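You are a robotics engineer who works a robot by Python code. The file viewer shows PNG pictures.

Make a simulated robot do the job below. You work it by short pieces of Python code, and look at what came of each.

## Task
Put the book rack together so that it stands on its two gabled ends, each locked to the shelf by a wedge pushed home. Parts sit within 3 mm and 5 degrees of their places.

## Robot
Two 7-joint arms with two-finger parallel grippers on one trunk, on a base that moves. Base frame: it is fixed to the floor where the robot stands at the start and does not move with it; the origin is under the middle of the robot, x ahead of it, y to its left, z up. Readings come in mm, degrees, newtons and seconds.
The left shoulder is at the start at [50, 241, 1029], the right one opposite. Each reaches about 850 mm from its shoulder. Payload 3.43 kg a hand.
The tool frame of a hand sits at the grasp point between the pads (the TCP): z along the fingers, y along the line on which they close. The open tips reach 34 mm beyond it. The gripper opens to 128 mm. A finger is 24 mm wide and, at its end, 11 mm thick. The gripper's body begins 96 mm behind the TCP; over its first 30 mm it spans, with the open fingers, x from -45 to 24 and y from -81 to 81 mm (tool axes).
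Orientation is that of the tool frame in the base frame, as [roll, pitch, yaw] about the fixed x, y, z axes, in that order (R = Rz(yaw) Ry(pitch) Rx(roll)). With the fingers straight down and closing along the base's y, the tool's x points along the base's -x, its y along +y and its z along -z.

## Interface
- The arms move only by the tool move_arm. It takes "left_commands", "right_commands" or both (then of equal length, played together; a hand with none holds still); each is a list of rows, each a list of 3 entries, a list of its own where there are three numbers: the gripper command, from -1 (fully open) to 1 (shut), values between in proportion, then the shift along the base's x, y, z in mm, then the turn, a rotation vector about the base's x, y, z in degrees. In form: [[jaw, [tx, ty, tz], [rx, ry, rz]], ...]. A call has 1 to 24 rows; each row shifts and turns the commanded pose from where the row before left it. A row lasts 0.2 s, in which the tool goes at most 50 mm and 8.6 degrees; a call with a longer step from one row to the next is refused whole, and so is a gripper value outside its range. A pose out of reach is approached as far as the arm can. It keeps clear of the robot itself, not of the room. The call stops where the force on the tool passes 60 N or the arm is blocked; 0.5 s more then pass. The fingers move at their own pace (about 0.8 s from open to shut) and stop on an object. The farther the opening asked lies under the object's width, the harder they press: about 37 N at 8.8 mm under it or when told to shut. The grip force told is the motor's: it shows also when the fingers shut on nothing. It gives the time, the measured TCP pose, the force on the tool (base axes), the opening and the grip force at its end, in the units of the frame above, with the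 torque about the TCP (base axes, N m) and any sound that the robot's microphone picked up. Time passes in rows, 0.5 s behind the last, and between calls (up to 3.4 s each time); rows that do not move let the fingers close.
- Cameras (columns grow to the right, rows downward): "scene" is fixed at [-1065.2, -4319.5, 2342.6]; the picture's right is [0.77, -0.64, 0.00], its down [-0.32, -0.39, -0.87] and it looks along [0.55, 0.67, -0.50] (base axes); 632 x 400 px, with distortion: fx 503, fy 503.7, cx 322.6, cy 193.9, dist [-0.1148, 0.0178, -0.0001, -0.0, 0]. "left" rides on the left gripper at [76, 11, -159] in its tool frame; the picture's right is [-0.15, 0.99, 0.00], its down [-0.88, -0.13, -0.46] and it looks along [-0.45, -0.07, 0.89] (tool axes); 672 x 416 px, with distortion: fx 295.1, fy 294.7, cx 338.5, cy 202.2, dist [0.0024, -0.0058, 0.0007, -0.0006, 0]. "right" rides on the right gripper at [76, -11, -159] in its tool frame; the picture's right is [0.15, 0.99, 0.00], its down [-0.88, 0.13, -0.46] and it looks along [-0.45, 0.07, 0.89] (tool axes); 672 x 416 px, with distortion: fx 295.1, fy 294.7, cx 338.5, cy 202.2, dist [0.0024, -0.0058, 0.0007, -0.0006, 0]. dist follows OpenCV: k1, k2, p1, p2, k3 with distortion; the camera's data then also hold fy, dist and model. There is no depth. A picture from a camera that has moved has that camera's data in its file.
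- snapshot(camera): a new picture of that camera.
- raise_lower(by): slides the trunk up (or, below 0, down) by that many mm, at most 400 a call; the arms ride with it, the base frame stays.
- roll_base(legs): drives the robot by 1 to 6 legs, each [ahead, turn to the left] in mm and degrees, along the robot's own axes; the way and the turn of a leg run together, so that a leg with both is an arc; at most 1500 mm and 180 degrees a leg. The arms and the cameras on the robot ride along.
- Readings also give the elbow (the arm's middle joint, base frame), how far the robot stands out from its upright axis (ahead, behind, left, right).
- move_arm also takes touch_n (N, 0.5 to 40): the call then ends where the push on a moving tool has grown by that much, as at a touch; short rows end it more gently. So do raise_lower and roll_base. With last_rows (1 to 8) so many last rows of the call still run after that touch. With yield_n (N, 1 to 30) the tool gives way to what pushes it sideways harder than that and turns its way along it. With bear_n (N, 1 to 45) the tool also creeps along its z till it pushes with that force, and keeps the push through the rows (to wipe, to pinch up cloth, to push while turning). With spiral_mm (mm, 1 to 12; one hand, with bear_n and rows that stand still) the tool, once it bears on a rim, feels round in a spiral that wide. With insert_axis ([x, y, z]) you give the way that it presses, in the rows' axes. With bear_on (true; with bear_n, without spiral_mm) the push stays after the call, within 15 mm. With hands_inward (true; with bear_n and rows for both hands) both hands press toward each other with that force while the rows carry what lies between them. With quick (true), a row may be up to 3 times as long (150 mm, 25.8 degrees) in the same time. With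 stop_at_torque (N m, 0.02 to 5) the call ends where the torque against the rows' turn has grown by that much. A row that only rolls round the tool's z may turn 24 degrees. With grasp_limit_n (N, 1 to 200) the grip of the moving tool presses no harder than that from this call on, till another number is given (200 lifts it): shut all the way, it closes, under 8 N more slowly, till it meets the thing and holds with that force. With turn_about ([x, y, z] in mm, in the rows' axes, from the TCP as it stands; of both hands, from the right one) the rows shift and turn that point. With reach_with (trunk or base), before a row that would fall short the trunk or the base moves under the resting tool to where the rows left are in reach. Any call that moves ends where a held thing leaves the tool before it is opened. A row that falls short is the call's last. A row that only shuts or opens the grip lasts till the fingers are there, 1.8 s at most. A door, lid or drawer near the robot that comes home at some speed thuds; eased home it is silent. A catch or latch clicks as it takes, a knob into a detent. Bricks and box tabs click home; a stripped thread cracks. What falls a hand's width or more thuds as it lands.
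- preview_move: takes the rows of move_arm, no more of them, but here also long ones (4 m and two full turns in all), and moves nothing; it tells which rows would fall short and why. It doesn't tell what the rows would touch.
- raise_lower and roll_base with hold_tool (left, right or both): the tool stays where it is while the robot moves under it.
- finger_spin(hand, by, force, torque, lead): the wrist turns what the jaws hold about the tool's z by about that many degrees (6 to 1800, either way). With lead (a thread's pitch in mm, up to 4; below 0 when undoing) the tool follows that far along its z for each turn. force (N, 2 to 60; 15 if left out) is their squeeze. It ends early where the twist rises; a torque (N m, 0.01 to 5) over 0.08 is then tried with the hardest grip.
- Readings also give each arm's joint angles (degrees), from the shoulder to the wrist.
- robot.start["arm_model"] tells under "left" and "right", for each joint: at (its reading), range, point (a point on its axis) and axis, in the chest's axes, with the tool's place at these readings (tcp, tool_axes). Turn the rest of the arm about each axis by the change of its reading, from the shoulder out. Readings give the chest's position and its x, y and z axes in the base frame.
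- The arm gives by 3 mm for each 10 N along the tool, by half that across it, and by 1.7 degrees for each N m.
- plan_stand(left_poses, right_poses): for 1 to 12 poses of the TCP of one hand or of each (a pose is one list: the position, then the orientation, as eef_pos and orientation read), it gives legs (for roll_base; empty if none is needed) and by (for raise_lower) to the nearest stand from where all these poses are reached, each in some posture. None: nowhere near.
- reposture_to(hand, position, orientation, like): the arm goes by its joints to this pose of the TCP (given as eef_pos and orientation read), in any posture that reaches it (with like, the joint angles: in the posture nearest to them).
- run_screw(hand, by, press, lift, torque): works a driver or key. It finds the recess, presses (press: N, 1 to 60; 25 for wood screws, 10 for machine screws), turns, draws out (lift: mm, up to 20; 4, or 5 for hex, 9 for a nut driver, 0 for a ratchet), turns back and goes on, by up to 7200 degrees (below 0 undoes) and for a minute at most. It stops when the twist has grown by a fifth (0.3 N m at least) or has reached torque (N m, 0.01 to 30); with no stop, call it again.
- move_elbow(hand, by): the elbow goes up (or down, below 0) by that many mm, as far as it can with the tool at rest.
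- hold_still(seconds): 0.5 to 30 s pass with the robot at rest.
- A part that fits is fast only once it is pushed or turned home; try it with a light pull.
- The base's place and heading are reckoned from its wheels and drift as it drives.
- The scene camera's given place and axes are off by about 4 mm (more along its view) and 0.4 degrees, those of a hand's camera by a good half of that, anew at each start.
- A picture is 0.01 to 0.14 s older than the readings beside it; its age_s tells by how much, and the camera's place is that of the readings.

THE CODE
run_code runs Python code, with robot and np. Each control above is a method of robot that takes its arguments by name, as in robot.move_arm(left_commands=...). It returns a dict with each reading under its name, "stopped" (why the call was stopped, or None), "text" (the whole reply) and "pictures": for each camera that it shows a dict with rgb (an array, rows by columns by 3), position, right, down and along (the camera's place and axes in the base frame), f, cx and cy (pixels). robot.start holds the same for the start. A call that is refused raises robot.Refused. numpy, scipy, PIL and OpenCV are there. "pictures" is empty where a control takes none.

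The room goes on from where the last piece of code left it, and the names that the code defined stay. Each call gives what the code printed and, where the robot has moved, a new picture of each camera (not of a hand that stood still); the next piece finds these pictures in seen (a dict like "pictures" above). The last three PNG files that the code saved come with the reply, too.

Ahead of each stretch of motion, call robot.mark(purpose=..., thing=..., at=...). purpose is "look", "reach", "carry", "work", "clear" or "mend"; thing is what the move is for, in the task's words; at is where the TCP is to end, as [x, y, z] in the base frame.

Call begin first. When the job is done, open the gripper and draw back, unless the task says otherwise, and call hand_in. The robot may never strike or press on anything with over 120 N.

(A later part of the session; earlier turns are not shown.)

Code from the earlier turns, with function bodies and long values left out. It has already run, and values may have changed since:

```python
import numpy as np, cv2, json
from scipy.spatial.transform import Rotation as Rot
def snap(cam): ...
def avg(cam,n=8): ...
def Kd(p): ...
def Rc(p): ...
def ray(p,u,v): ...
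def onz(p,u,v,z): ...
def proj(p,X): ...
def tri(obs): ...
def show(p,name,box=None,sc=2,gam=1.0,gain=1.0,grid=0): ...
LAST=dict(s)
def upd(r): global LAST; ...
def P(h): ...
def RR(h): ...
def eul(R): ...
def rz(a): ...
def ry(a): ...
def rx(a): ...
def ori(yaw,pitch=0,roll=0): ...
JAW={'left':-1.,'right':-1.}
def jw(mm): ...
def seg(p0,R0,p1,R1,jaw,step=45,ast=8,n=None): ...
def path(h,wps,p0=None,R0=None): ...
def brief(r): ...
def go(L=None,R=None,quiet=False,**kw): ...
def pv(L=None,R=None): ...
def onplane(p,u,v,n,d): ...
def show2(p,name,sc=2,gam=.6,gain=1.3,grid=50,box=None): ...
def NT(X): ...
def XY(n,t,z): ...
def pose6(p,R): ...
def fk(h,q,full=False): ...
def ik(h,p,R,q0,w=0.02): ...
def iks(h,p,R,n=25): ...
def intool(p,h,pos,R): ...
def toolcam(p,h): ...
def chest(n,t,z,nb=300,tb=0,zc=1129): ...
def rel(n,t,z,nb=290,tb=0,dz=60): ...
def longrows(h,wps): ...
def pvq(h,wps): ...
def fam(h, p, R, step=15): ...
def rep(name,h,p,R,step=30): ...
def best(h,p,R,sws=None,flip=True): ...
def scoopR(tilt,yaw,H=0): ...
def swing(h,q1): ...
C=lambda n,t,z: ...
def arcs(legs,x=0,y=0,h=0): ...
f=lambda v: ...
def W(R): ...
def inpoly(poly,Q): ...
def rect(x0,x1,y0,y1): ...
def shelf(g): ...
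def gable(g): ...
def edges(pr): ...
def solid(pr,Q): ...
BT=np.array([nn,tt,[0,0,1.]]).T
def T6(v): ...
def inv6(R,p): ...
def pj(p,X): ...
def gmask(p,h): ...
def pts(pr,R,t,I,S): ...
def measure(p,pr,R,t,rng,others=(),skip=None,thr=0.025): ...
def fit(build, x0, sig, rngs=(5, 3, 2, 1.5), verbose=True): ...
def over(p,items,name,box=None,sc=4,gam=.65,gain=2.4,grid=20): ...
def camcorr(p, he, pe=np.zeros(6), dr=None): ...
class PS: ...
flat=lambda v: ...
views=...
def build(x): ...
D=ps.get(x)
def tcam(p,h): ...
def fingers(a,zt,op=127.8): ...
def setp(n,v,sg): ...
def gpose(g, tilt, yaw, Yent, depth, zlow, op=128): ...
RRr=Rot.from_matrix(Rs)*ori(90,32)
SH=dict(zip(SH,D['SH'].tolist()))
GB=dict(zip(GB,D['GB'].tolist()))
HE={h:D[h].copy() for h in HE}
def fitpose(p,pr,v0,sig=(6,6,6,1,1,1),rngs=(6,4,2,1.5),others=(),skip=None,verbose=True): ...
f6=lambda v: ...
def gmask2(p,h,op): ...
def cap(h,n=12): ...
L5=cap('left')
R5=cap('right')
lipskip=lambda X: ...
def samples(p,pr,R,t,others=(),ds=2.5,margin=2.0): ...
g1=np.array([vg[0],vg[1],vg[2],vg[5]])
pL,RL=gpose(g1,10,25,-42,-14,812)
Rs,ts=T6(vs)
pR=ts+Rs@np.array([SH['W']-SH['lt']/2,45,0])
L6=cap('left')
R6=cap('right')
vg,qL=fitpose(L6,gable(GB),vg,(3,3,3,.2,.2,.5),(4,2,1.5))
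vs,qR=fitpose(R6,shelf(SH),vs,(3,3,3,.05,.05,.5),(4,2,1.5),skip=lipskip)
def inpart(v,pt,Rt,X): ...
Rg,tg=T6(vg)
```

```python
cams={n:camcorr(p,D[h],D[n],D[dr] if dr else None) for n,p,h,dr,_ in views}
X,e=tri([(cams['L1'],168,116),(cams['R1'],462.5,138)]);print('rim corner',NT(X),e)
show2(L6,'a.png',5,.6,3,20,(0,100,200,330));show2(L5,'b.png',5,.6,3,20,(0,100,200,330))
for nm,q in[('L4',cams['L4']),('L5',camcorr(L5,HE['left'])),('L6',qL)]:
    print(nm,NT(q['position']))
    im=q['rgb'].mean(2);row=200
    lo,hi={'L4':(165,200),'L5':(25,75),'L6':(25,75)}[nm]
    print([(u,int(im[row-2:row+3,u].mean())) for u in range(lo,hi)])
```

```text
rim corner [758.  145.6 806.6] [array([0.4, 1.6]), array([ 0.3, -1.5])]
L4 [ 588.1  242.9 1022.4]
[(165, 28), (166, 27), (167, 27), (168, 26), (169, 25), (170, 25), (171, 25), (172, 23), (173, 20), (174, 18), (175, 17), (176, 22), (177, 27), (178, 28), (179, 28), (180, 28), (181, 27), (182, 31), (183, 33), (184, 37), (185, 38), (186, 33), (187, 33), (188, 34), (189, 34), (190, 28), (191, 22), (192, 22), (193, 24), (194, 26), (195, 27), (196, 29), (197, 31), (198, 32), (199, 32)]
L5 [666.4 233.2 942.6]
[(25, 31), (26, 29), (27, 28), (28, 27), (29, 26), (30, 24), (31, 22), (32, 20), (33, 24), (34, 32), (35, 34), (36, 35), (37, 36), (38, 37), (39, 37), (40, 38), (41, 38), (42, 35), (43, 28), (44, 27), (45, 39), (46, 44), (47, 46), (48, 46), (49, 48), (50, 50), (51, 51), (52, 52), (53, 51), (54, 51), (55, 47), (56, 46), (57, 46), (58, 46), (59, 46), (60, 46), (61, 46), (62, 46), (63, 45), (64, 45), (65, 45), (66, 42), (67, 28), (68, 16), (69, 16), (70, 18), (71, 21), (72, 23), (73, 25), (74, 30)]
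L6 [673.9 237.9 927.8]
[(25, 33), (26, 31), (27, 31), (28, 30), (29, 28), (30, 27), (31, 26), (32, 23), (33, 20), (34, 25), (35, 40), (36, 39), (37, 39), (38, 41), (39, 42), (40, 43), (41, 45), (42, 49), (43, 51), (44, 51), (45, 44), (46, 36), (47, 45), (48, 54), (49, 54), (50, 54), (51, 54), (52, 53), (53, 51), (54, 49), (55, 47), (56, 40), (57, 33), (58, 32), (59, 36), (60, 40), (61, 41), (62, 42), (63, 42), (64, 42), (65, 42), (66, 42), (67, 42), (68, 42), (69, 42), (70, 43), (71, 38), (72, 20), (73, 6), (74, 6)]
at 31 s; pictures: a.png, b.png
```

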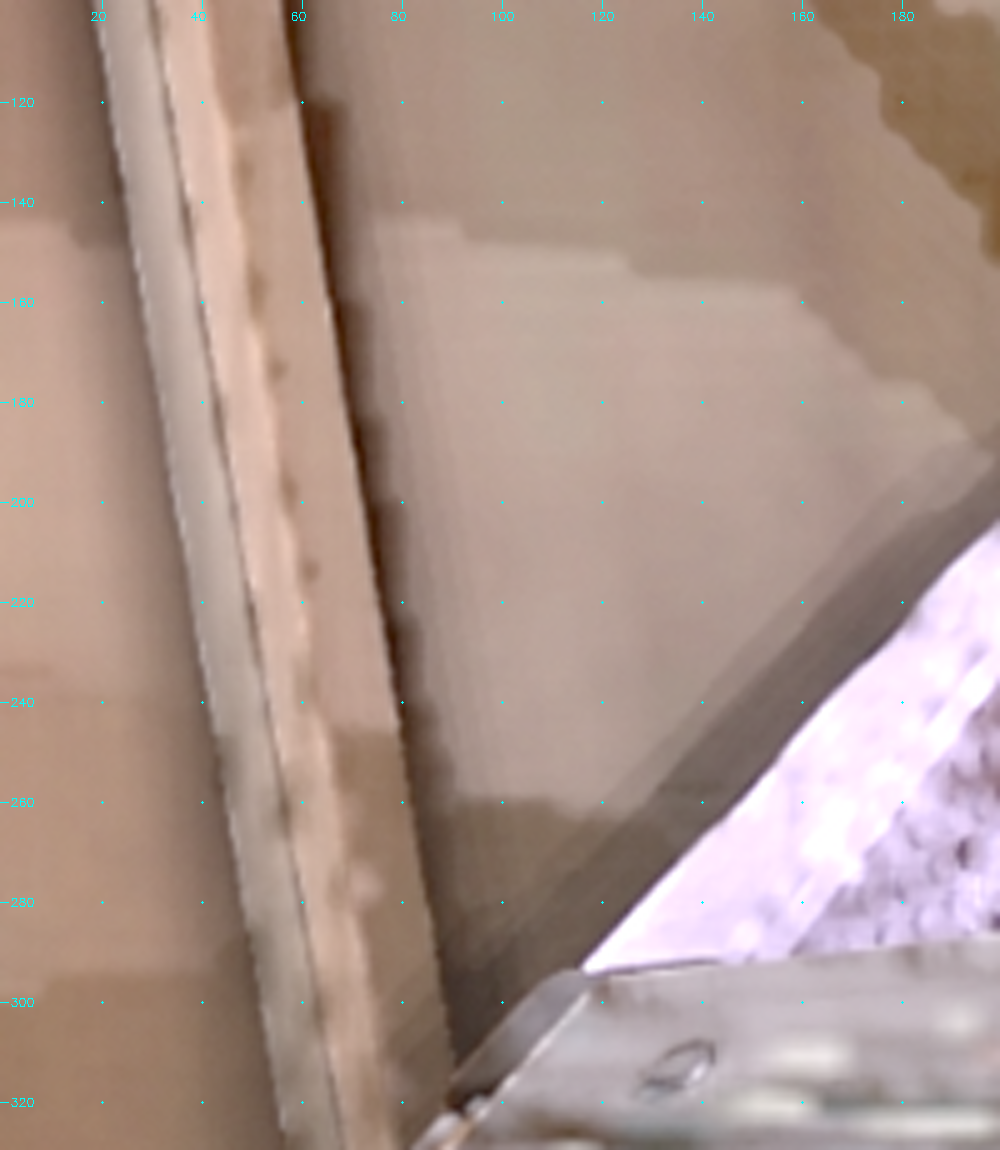

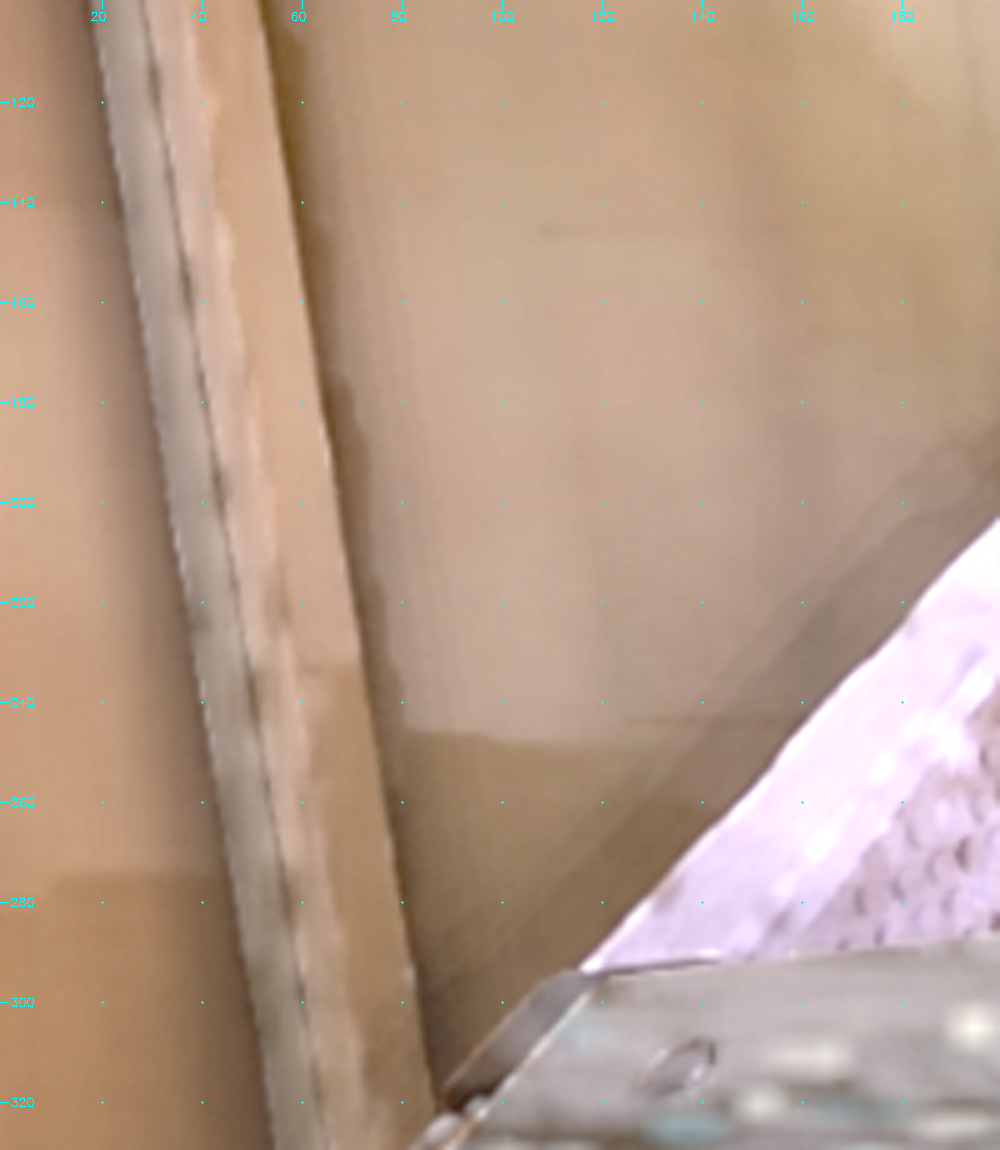

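```python
def slide_target(vg,pt,Rt,tilt=9,lead=(-54,-49.5),dz=0.2):
    Rg,tg=flat([vg[0],vg[1],vg[2],vg[5]]);R=Rot.from_matrix(Rg)*scoopR(tilt,25)
    c=np.array([-11.7,-64,34.]);low=np.array([-11.7,-75,30.])
    p=tg+Rg@np.array([lead[0],lead[1],0])-R.apply(c);p[2]=(pt+Rt.apply(low))[2]+dz-R.apply(low)[2]
    return p,R
pL,RL=slide_target(vg,L6['tp2'],L6['tR']);print(NT(pL),NT(L6['tp2']))
robot.mark(purpose='reach',thing='first gabled end',at=pL.round().tolist())
rows=path('left',[dict(p=L6['tp2']+[0,0,.4]+(pL-L6['tp2'])*[.15,.15,0],n=1),dict(p=pL,R=RL,n=6)],p0=L6['tp2'])
r=go(rows,touch_n=5)
L7=cap('left');vg7,qL=fitpose(L7,gable(GB),vg,(3,3,3,.2,.5,.5),(4,2,1.5))
print(inpart(vg7,L7['tp2'],L7['tR'],[[11.7,-64,34],[-11.7,-64,34],[11.7,-64,10],[-11.7,-64,10]]).round(1))
over(qL,[(gable(GB),*T6(vg7))],'a.png',(190,10,360,280),4,grid=10)
```

```text
[874.8 258.2 887. ] [847.7 247.8 887. ]
t 32.4 stopped: None
  left [913.6, -37.6, 885.4] [98.4, -3.8, 100.5] F [-0.5, 0.0, -0.1] T [0.03, 0.03, 0.02] open 127.9 0.1 q [47.4, 9.0, -64.2, 71.3, -35.9, -67.6, -7.1]
  right [800.8, -422.8, 858.5] [-179.8, 31.8, -109.4] F [0.2, -1.0, -0.4] T [0.0, 0.01, 0.01] open 35.5 0.1 q [79.8, 42.9, -85.8, 52.4, 116.0, -71.1, -71.9]
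  > left joints allow a turn about the tool's z of: [210.0, -200.0]
  > stops so far: 1
n [304] rms 0.18
pose [950.45, 318.09, 838.67, 0.21, 0.13, 4.26] sd [0.18, 0.08, 0.08, 0.06, 0.05, 0.1]
[[-63.4 -29.3 -20. ]
 [-53.5 -50.5 -21.4]
 [-84.8 -39.6 -16.5]
 [-74.9 -60.7 -18. ]]
at 33 s; pictures: scene, left, a.png
```

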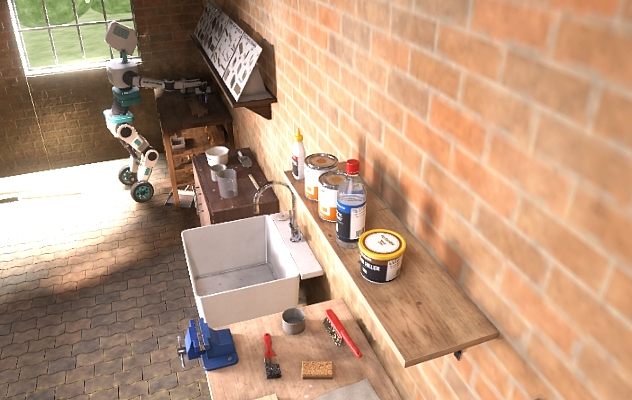

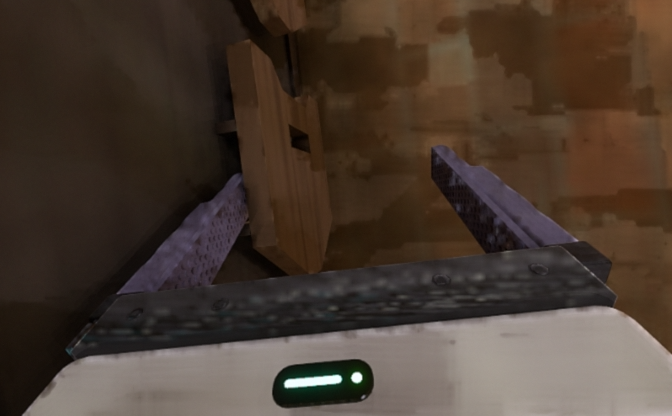

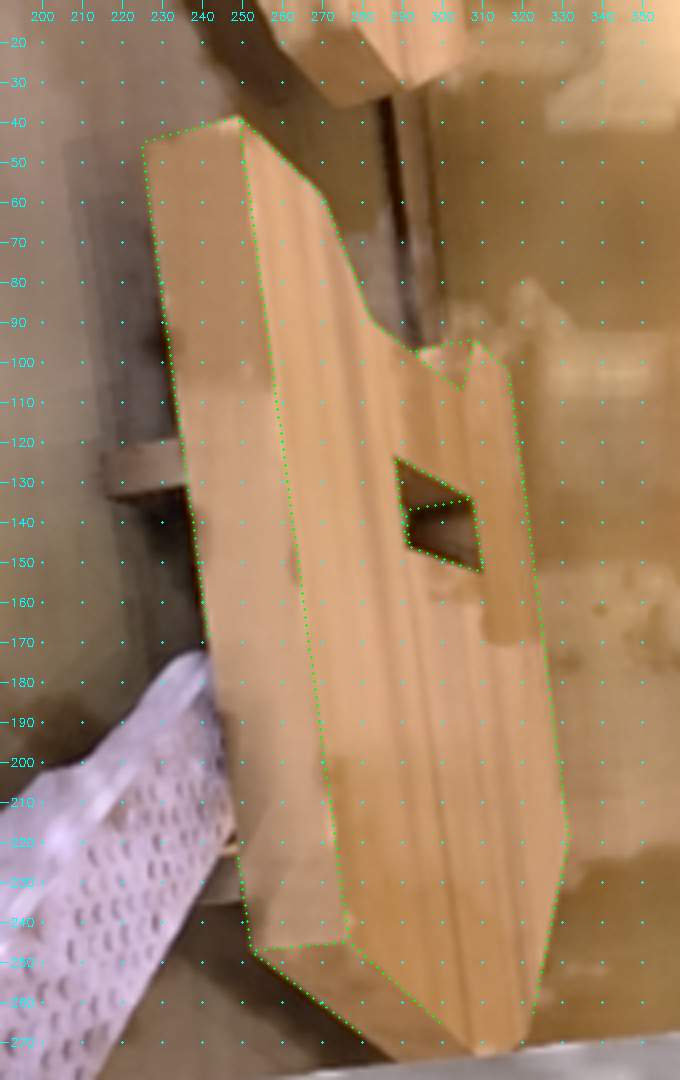

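```python
def scoop_rows(vg,pt,Rt,n=8,amax=20.):
    Rg,tg=flat([vg[0],vg[1],vg[2],vg[5]]);G=Rot.from_matrix(Rg)
    Pv=tg+Rg@np.array([72,0,-18.]);zc=15.
    C0=pt+Rt.apply([0,-64,zc]);rows=[];p,R=pt,Rt
    ax=Rg[:,1]
    for k in range(1,n+3):
        u=np.clip((k-1)/n,0,1);a=amax*u;op=128-110*u
        Cw=Pv+Rot.from_rotvec(ax*a,degrees=True).apply(C0-Pv)
        R1=G*scoopR(max(9,a),25) if k>1 else Rt
        p1=Cw-R1.apply([0,-op/2,zc])
        j=jw(128-110*k/n) if k<n else 1.
        rows+=seg(p,R,p1,R1,j,n=1);p,R=p1,R1
    return rows,p,R
rows,pe,Re=scoop_rows(vg7,L7['tp2'],L7['tR'])
for r_ in rows: print(np.round(r_[0],2),np.round(r_[1],1),np.round(r_[2],1))
robot.mark(purpose='reach',thing='first gabled end',at=pe.round().tolist())
r=go(rows+[[1,[0,0,0],[0,0,0]]]*2)
L8=cap('left');show2(L8,'a.png',3,.65,2.4,20,(180,0,480,300))
```

```text
-0.79 [0. 0. 0.] [0. 0. 0.]
-0.57 [-1.2  0.2 -0.4] [ 0.  -0.2 -0.3]
-0.36 [-0.6  0.2 -0.4] [0. 0. 0.]
-0.14 [-0.4  0.1 -0.4] [0. 0. 0.]
0.07 [ 0.6 -0.1 -0.3] [ 0.3  1.  -0. ]
0.29 [ 1.4 -0.4 -0.1] [ 0.6  2.4 -0. ]
0.5 [ 1.1 -0.3 -0.1] [0.6 2.4 0. ]
1.0 [ 0.8 -0.2 -0.1] [ 0.6  2.4 -0. ]
1.0 [ 0.5 -0.1 -0. ] [0.6 2.4 0. ]
1.0 [0. 0. 0.] [0. 0. 0.]
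t 35.9 stopped: None
  left [915.3, -38.6, 884.3] [107.8, -8.2, 99.0] F [1.5, 0.6, 0.1] T [-0.06, -0.28, 0.01] open 17.7 37.4 q [49.8, 8.7, -61.3, 73.0, -23.3, -70.3, -20.5]
  right [800.8, -422.8, 858.5] [-179.8, 31.8, -109.4] F [-0.6, -0.2, -0.8] T [-0.01, -0.01, -0.02] open 35.5 0.1 q [79.8, 42.9, -85.8, 52.4, 116.0, -71.1, -71.9]
  > left joints allow a turn about the tool's z of: [210.0, -190.0]
  > stops so far: 1
at 36 s; pictures: scene, left, a.png
```

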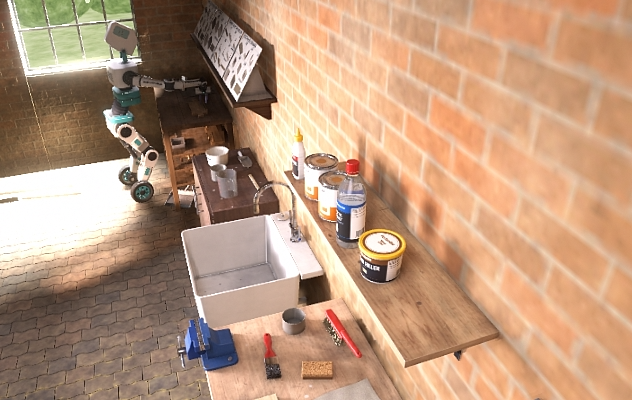

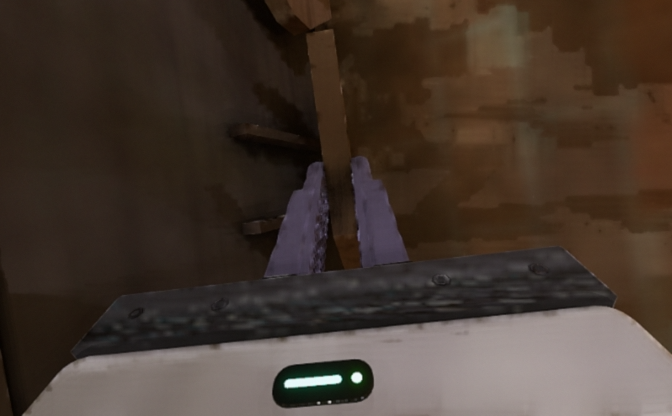

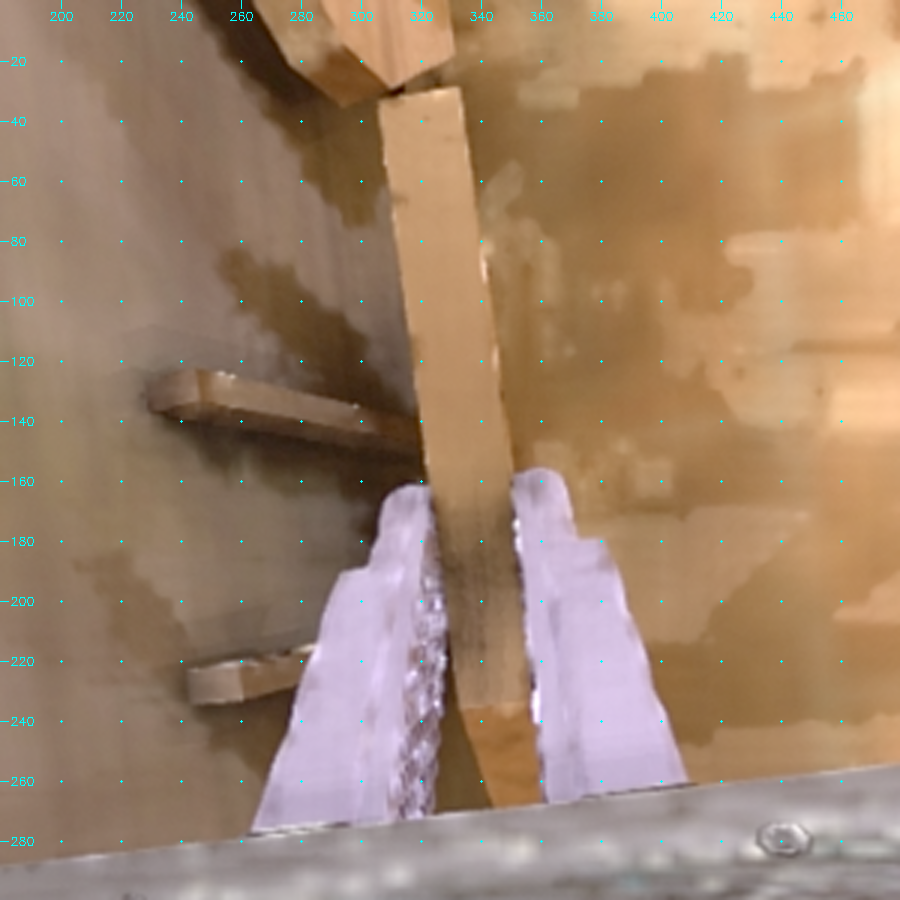

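```python
robot.mark(purpose='reach',thing='shelf',at=(P('right')+[0,0,-7]).round().tolist())
Rs,ts=T6(vs);dx=SH['W']-SH['lt']/2-inpart(vs,R6['tp2'],R6['tR'],[[0,0,34]])[0][0];print(dx)
d=Rs[:,0]*dx
r=go(R=[[JAW['right'],[d[0]/2,d[1]/2,-2.],[0,0,0]]]*2+[[JAW['right'],[0,0,-.9],[0,0,0]]]*4,touch_n=2.5)
r=go(R=[[1,[0,0,0],[0,0,0]]]*2)
R7=cap('right');vs7,qR=fitpose(R7,shelf(SH),vs,(3,3,3,.3,.5,.5),(4,2,1.5),skip=lipskip)
print(inpart(vs7,R7['tp2'],R7['tR'],[[11.7,-6,34],[11.7,6,34],[-11.7,6,34]]).round(1))
over(qR,[(shelf(SH),*T6(vs7))],'a.png',(280,100,560,280),5,gain=2)
```

```text
-0.9015729600808768
t 38.0 stopped: stopped in row 6 (right hand): the force on the tool changed by as much as was asked; the commanded pose now lies on the row's line, as far along as the tool got
  left [915.2, -38.9, 884.0] [107.7, -8.1, 99.0] F [-0.5, 0.0, -0.8] T [-0.06, -0.08, -0.04] open 17.7 36.7 q [49.7, 8.8, -61.4, 73.0, -23.5, -70.1, -20.2]
  right [801.3, -422.3, 853.4] [-179.9, 31.8, -109.4] F [0.2, 0.3, -0.2] T [0.01, 0.03, 0.01] open 35.5 0.1 q [79.1, 42.8, -85.6, 52.3, 115.9, -70.7, -72.2]
  > right joints allow a turn about the tool's z of: [250.0, -100.0]
  > stops so far: 1
  > stopped in row 6 (right hand): the force on the tool changed by as much as was asked; the commanded pose now lies on the row's line, as far along as the tool got
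t 39.0 stopped: None
  left [915.4, -39.0, 884.3] [107.8, -8.1, 99.0] F [-0.9, -0.3, -1.1] T [-0.01, -0.04, -0.05] open 17.7 36.7 q [49.7, 8.7, -61.3, 73.0, -23.4, -70.2, -20.4]
  right [801.5, -422.4, 853.4] [-179.8, 31.8, -109.4] F [1.0, 0.0, 1.2] T [-0.04, -0.02, -0.02] open 11.6 37.1 q [79.1, 42.8, -85.6, 52.4, 115.8, -70.6, -72.1]
  > right joints allow a turn about the tool's z of: [250.0, -100.0]
  > stops so far: 1
n [271] rms 0.13
pose [833.43, -186.3, 815.34, -0.05, 0.42, -0.87] sd [0.1, 0.69, 0.26, 0.07, 0.14, 0.05]
[[66.6 53.3  3.9]
 [54.6 53.3  3.8]
 [54.4 73.1 16.1]]
at 39 s; pictures: scene, right, a.png
```

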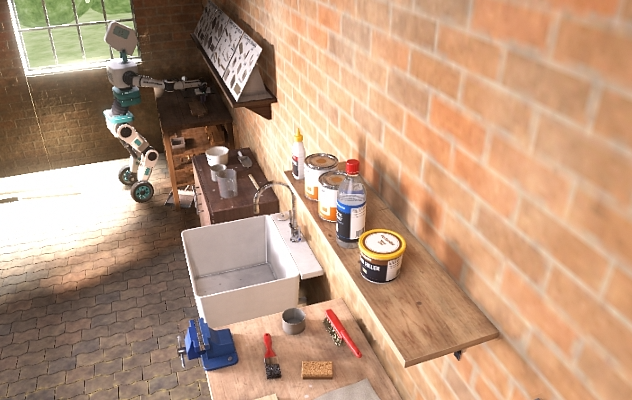

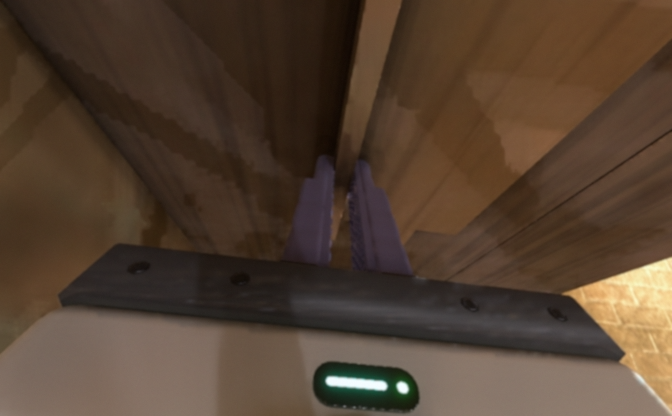

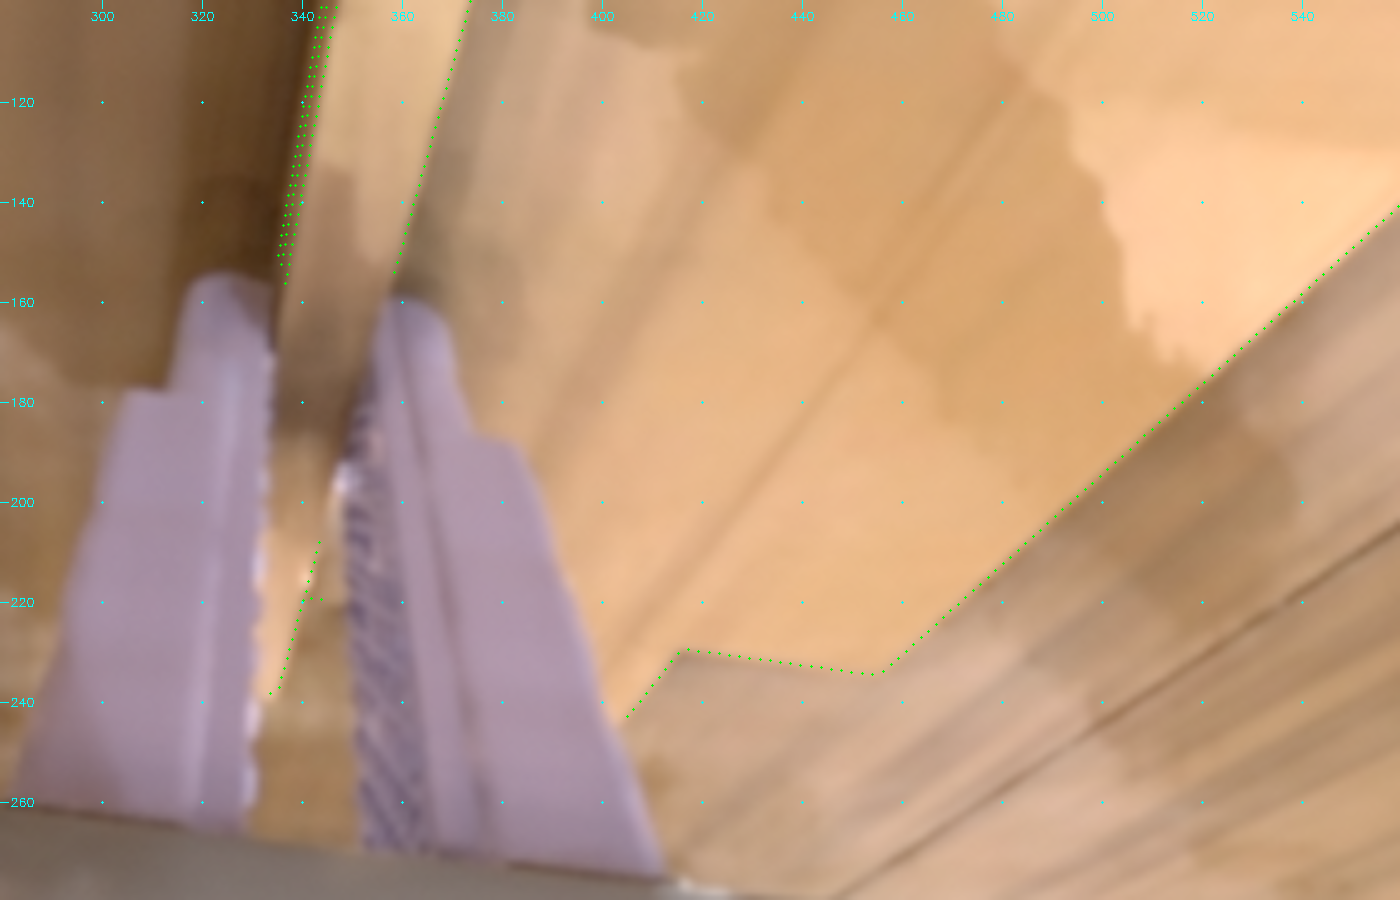

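```python
def TT(p,R): M=np.eye(4);M[:3,:3]=R.as_matrix() if isinstance(R,Rot) else R;M[:3,3]=p;return M
def V2T(v): R,t=T6(v);return TT(t,R)
def T2V(M): return inv6(M[:3,:3],M[:3,3])
def pr_(M): return M[:3,3].copy(),Rot.from_matrix(M[:3,:3])
iv=np.linalg.inv
def hand(p): return TT(p['tp2'],p['tR'])
def fitT(p,pr,M0,sig,rngs=(6,4,2,1.5),others=(),skip=None,c=(0,0,0),verbose=True):
    q=camcorr(p,HE[p['h']]);Cc=TT(np.array(c,float),np.eye(3))
    mk=lambda x:M0@Cc@TT(x[:3],Rot.from_rotvec(x[3:],degrees=True))@iv(Cc)
    def b(x): M=mk(x);return [(q,pr,M[:3,:3],M[:3,3],others,skip)]
    x,sd=fit(b,np.zeros(6),sig,rngs,verbose)
    if verbose: print(' change',x.round(2).tolist(),'sd',sd.round(2).tolist())
    return mk(x),q
it=lambda pr,M:(pr,M[:3,:3],M[:3,3])
# tool in the end's frame, as planned
Rtg=scoopR(0,25);ptg=np.array([-53.5,-50.5,-GB['T']])-Rtg.apply([-11.7,-GB['T']/2,34])
G_in_L=iv(TT(ptg,Rtg))
nearface=lambda X:(X[:,0]>-50)
Mg,qL=fitT(L8,gable(GB),hand(L8)@G_in_L,(4,4,.5,.7,.7,3),c=(-66,-45,-9),skip=lambda X:(X[:,0]>-70)&(X[:,1]>-81))
G_in_L=iv(hand(L8))@Mg;print(iv(G_in_L).round(3))
over(qL,[it(gable(GB),Mg)],'a.png',(280,10,400,290),4,grid=20)
Ms0=V2T([vs7[0],-187.5,817.8,0,0,vs7[5]]);S_in_R=iv(hand(R7))@Ms0
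piv=TT(np.array([0,-SH['L']-SH['tl'],-18.]),np.eye(3));Ms1=Ms0@piv@TT(np.zeros(3),rx(8.2))@iv(piv)
def gable_on(Ms,gap,side=1):
    # end's pose on the shelf's tenon; gap: inner face to shoulder
    R=rx(-90) if side==1 else rz(180)*rx(-90)
    return Ms@TT(np.array([0,side*(SH['L']+gap+GB['T']),-SH['T']/2]),R)
pre=gable_on(Ms1,SH['tl']+14)@iv(G_in_L);print(T2V(pre).round(1),T2V(Ms1@iv(S_in_R)).round(1))
p0,R0_=pr_(hand(L8));p3,R3_=pr_(pre)
p1=p0+XY(-25,-5,55);R1_=R0_
Rm=Rot.from_rotvec((R3_*R1_.inv()).as_rotvec()*.7)*R1_;pm=XY(790,130,975)
Lr=path('left',[dict(p=p1,n=3),dict(p=pm,R=Rm,n=9),dict(p=p3,R=R3_,n=5)],p0=p0)
def lowest(rows,p,R,inhand,pr):
    V=edges(pr).reshape(-1,3);o=[]
    for j,d,w in rows:
        p=p+d;R=Rot.from_rotvec(w,degrees=True)*R;M=TT(p,R)@inhand;X=(V@M[:3,:3].T+M[:3,3])@BT;o.append((X[:,2].min().round(),X[:,1].min().round(),X[:,0].max().round()))
    return np.array(o).T
print(lowest(Lr,p0,R0_,G_in_L,gable(GB)))
wp=[pr_(Ms0@piv@TT(np.zeros(3),rx(a))@iv(piv)@iv(S_in_R)) for a in(1,2.7,4.6,6.4,7.6,8.2)]
Rr=path('right',[dict(p=a,R=b,n=1) for a,b in wp],p0=R7['tp2'])
r=pv(Lr,Rr)
```

```text
n [129] rms 0.3
 change [-1.31, -1.73, -0.09, -0.11, -0.55, 0.07] sd [1.54, 0.27, 0.2, 0.14, 0.5, 1.28]
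[[-4.2100e-01  1.0000e-02  9.0700e-01 -8.7956e+01]
 [ 9.0700e-01 -2.0000e-03  4.2100e-01 -5.2510e+01]
 [ 6.0000e-03  1.0000e+00 -8.0000e-03 -8.5930e+00]
 [ 0.0000e+00  0.0000e+00  0.0000e+00  1.0000e+00]]
[748.8  33.  923.9 160.9  63.7 161.4] [ 894.5 -152.2  889.7 -179.7   40.   -90.6]
[[ 842.  860.  879.  874.  869.  865.  862.  860.  859.  859.  861.  863.
   852.  843.  833.  825.  817.]
 [ 193.  191.  190.  174.  159.  145.  132.  120.  109.   99.   89.   81.
    67.   53.   39.   25.   13.]
 [1028. 1020. 1011. 1005. 1000.  994.  988.  981.  975.  968.  961.  954.
   946.  938.  929.  920.  912.]]
every row is in reach
at 39 s; pictures: scene, a.png
```

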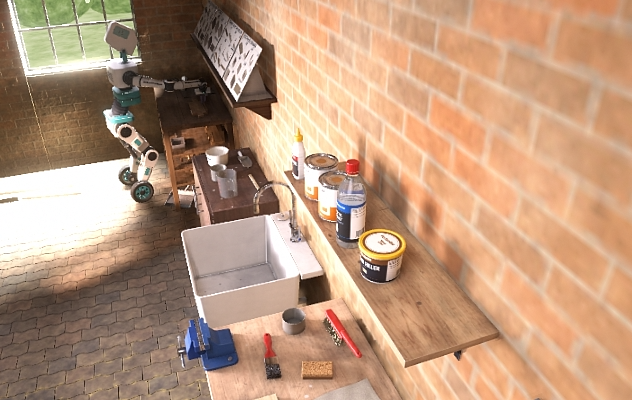

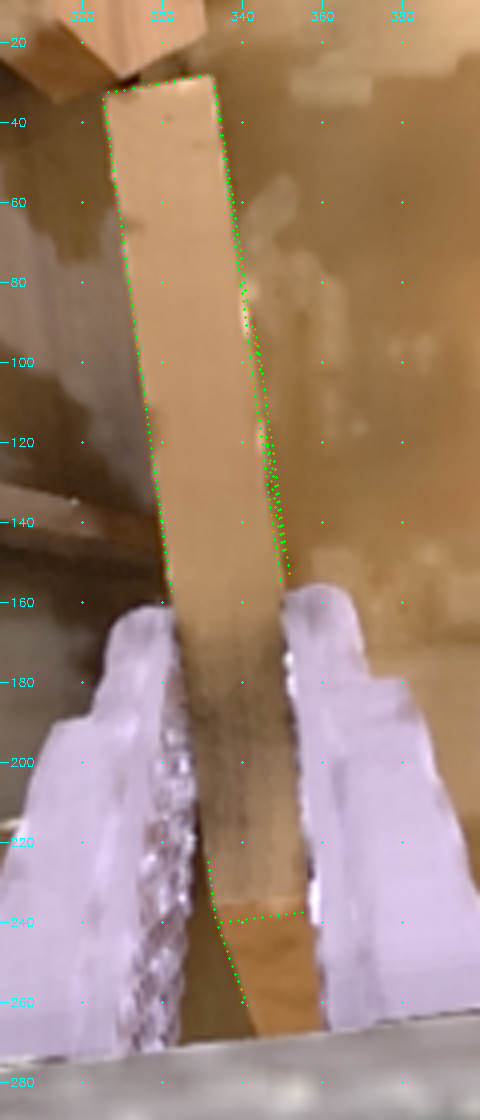

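```python
robot.mark(purpose='carry',thing='first gabled end and shelf',at=p3.round().tolist())
r=go(Lr+[[1,[0,0,0],[0,0,0]]]*2,Rr);print(NT(r['left_elbow']))
L9=cap('left',16);R9=cap('right',16)
Mg=hand(L9)@G_in_L;Ms=hand(R9)@S_in_R
over(camcorr(L9,HE['left']),[it(gable(GB),Mg),it(shelf(SH),Ms)],'a.png',(0,0,450,290),3,gain=1.8)
over(camcorr(R9,HE['right']),[it(gable(GB),Mg),it(shelf(SH),Ms)],'b.png',(300,130,600,300),5,gain=1.8)
```

```text
t 43.5 stopped: None
  left [723.0, -210.0, 923.2] [161.4, 63.3, 142.6] F [0.2, 0.3, -2.9] T [0.1, 0.21, 0.03] open 17.7 36.9 q [21.7, -9.4, -49.3, 106.1, -27.9, -74.4, 26.4]
  right [796.7, -433.3, 888.7] [-179.7, 39.9, -109.5] F [0.4, 0.4, -3.2] T [-0.56, 0.07, 0.01] open 11.6 36.8 q [78.0, 46.6, -80.0, 52.6, 121.3, -73.2, -76.1]
  > left joints allow a turn about the tool's z of: [300.0, 0.0]
  > right joints allow a turn about the tool's z of: [260.0, -100.0]
  > stops so far: 1
[345.2 192.  861.6]
at 44 s; pictures: scene, right, left, a.png, b.png
```

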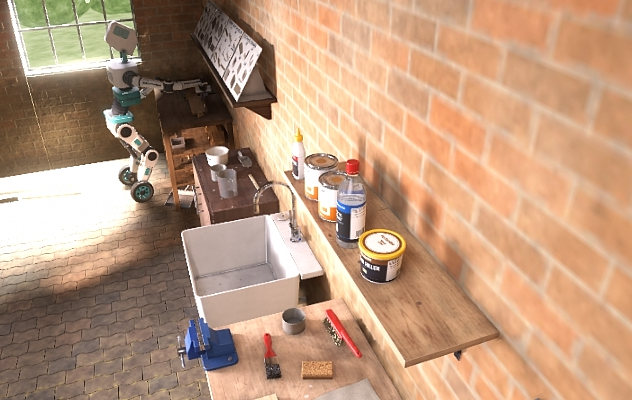

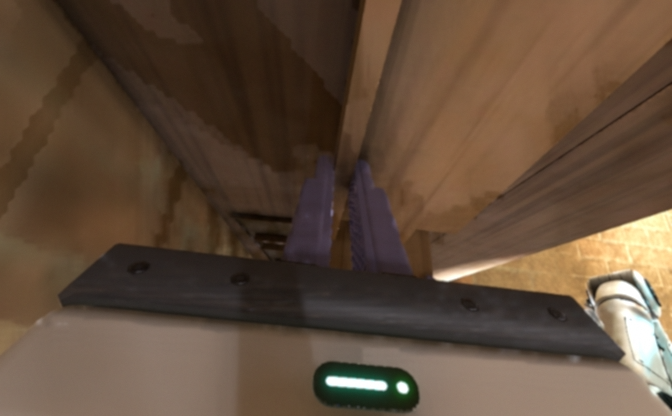

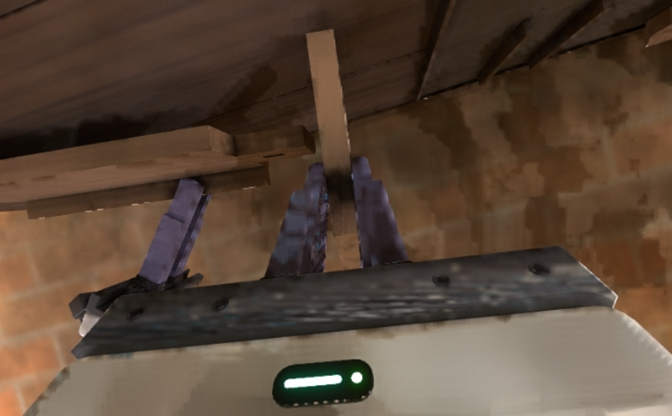

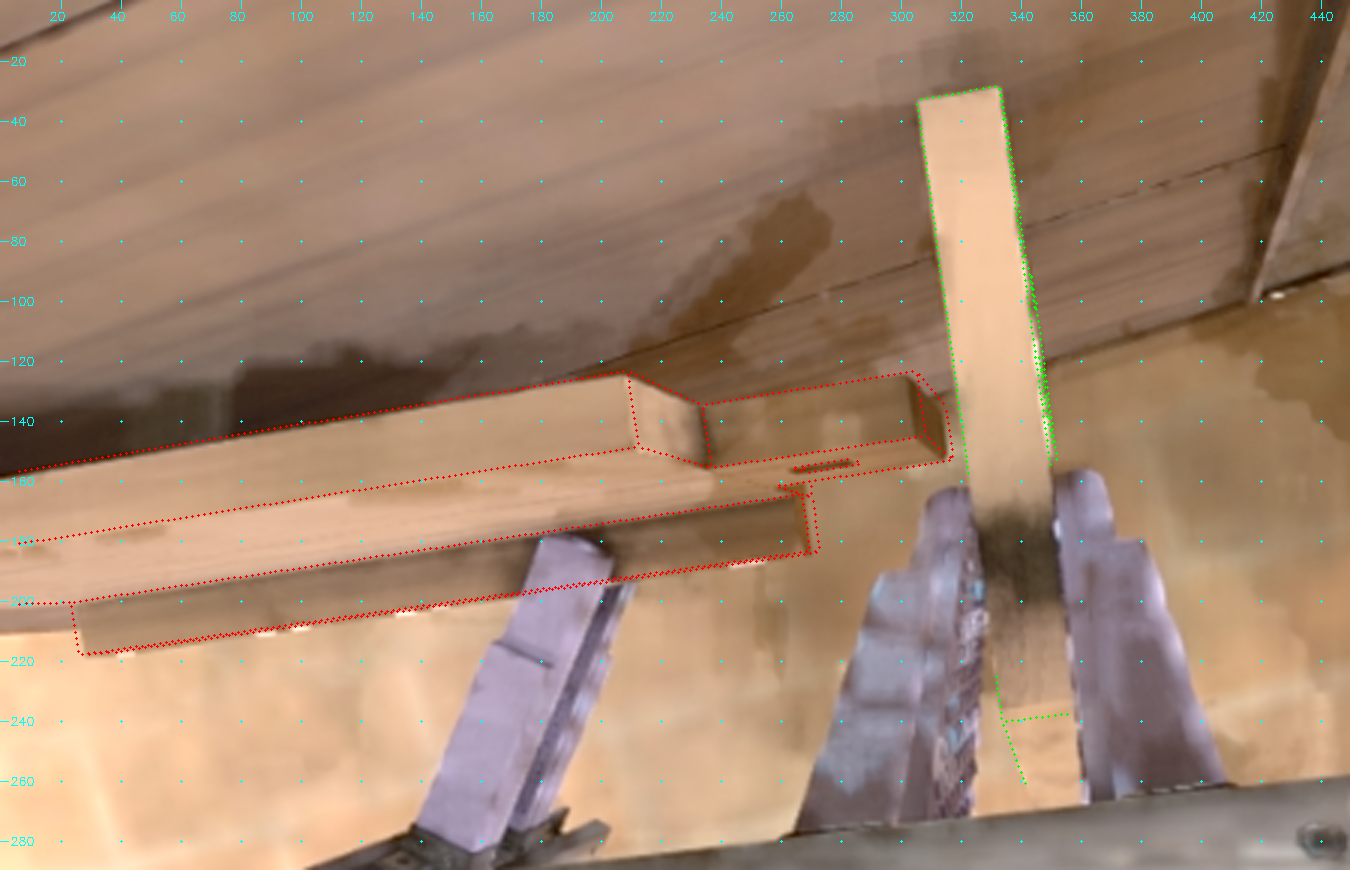

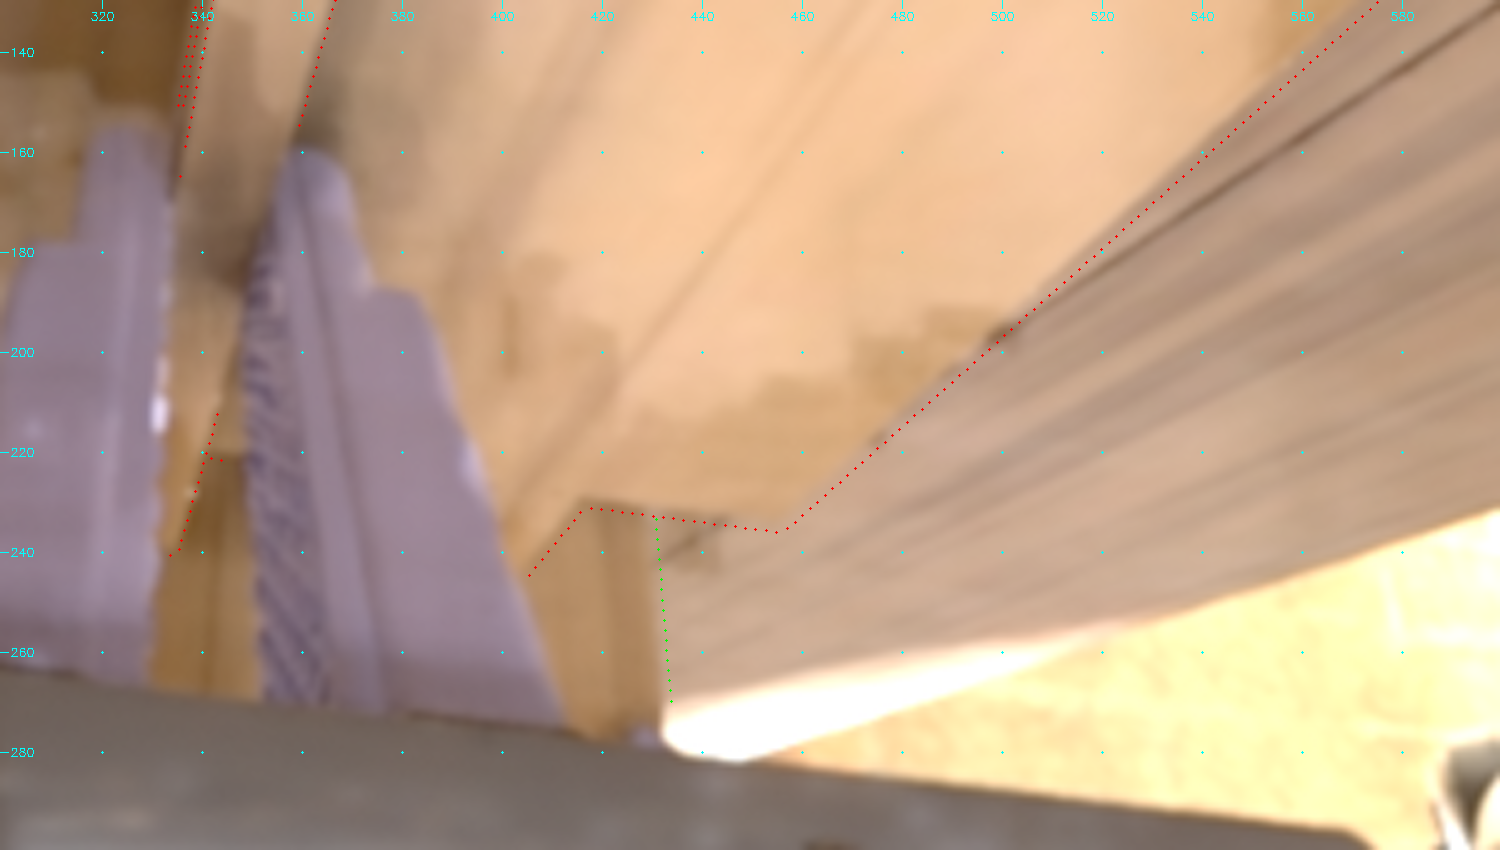

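```python
def dT(x,c=(0,0,0)):
    Cc=TT(np.array(c,float),np.eye(3));return Cc@TT(np.array(x[:3],float),Rot.from_rotvec(x[3:6],degrees=True))@iv(Cc)
gskipL=lambda X:((X[:,0]>-74)&(X[:,1]>-81))|((X[:,0]>-74)&(X[:,2]>-1))
gskipR=lambda X:(X[:,2]>-17)|(X[:,0]>-74)
q8=camcorr(L8,HE['left']);q9=camcorr(L9,HE['left'])
def joint(Lp,Rp,G0,Ms,extraL=(),sigG=(4,4,.5,.7,.7,2),rngs=(5,3,2,1.5),tip=(0,200,-9),sskip=None):
    ql=camcorr(Lp,HE['left']);gp=gable(GB);sp=shelf(SH)
    def b(x):
        G=G0@dT(x[:6],(-66,-45,-9));S=Ms@dT(x[6:12],tip);Mg=hand(Lp)@G
        o=[(ql,*it(gp,Mg),[it(sp,S)],gskipL),(ql,*it(sp,S),[it(gp,Mg)],sskip)]
        for p in extraL: o.append((camcorr(p,HE['left']),*it(gp,hand(p)@G),(),gskipL))
        if Rp is not None:
            qr=camcorr(Rp,HE['right'],x[12:18]);o+=[(qr,*it(sp,S),[it(gp,Mg)],lipskip),(qr,*it(gp,Mg),[it(sp,S)],gskipR)]
        return o
    x,sd=fit(b,np.zeros(18),list(sigG)+[4,4,4,1,1,1]+[3,3,3,.6,.6,.6],rngs)
    print(' G',x[:6].round(2),sd[:6].round(2));print(' S',x[6:12].round(2),sd[6:12].round(2));print(' Rcam',x[12:].round(2))
    return G0@dT(x[:6],(-66,-45,-9)),Ms@dT(x[6:12],tip),b(x)
def relerr(Mg,Ms,side=1):
    E=iv(gable_on(Ms,0,side))@Mg
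    print(' mortise off: across %.2f, down %.2f, gap %.2f; turn'%tuple(E[:3,3]),Rot.from_matrix(E[:3,:3]).as_rotvec(degrees=True).round(2));return E
G0=G_in_L@dT([3,-2,0,0,0,0])
for Rp in(None,R9):
    G1,S1_,B=joint(L9,Rp,G0,Ms,[L8]);relerr(hand(L9)@G1,S1_);print(iv(G1)[:3].round(3),T2V(S1_).round(2))
over(B[0][0],[B[0][1:4],B[1][1:4]],'a.png',(180,15,400,275),5,gain=1.8)
over(B[-1][0],[B[-1][1:4],B[-2][1:4]],'b.png',(320,190,500,290),8,gain=1.8)
```

```text
n [124, 576, 128] rms 0.29
 G [-8.71 -0.2   0.77 -0.28 -0.49 -1.25] [1.14 0.32 0.15 0.1  0.56 0.96]
 S [ 3.08 -3.11 -0.4  -0.28 -0.03 -0.34] [0.57 0.24 0.12 0.03 0.06 0.14]
 Rcam [0. 0. 0. 0. 0. 0.]
 mortise off: across -6.47, down -4.33, gap 80.01; turn [ 0.03 -0.55 -0.74]
[[-4.4100e-01  1.8000e-02  8.9700e-01 -8.2133e+01]
 [ 8.9700e-01 -7.0000e-03  4.4100e-01 -5.0658e+01]
 [ 1.4000e-02  1.0000e+00 -1.4000e-02 -9.2480e+00]] [ 8.3485e+02 -1.9661e+02  8.4694e+02  7.8200e+00 -2.0000e-02 -1.3700e+00]
n [121, 573, 126, 260, 13] rms 0.27
 G [-2.12  1.95 -0.15  0.12 -0.07  0.57] [0.9  0.23 0.13 0.1  0.42 0.8 ]
 S [ 0.14 -1.65  0.17 -0.14  0.03  0.45] [0.44 0.2  0.1  0.02 0.04 0.06]
 Rcam [-1.35  1.04 -5.44 -0.13  0.09 -0.52]
 mortise off: across 2.29, down 0.59, gap 77.48; turn [0.3  0.66 1.02]
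[[-4.1200e-01  1.1000e-02  9.1100e-01 -8.8905e+01]
 [ 9.1100e-01 -0.0000e+00  4.1200e-01 -5.2235e+01]
 [ 4.0000e-03  1.0000e+00 -1.0000e-02 -8.4060e+00]] [ 8.3469e+02 -1.9520e+02  8.4723e+02  7.9600e+00 -7.0000e-02 -5.8000e-01]
at 44 s; pictures: a.png, b.png
```

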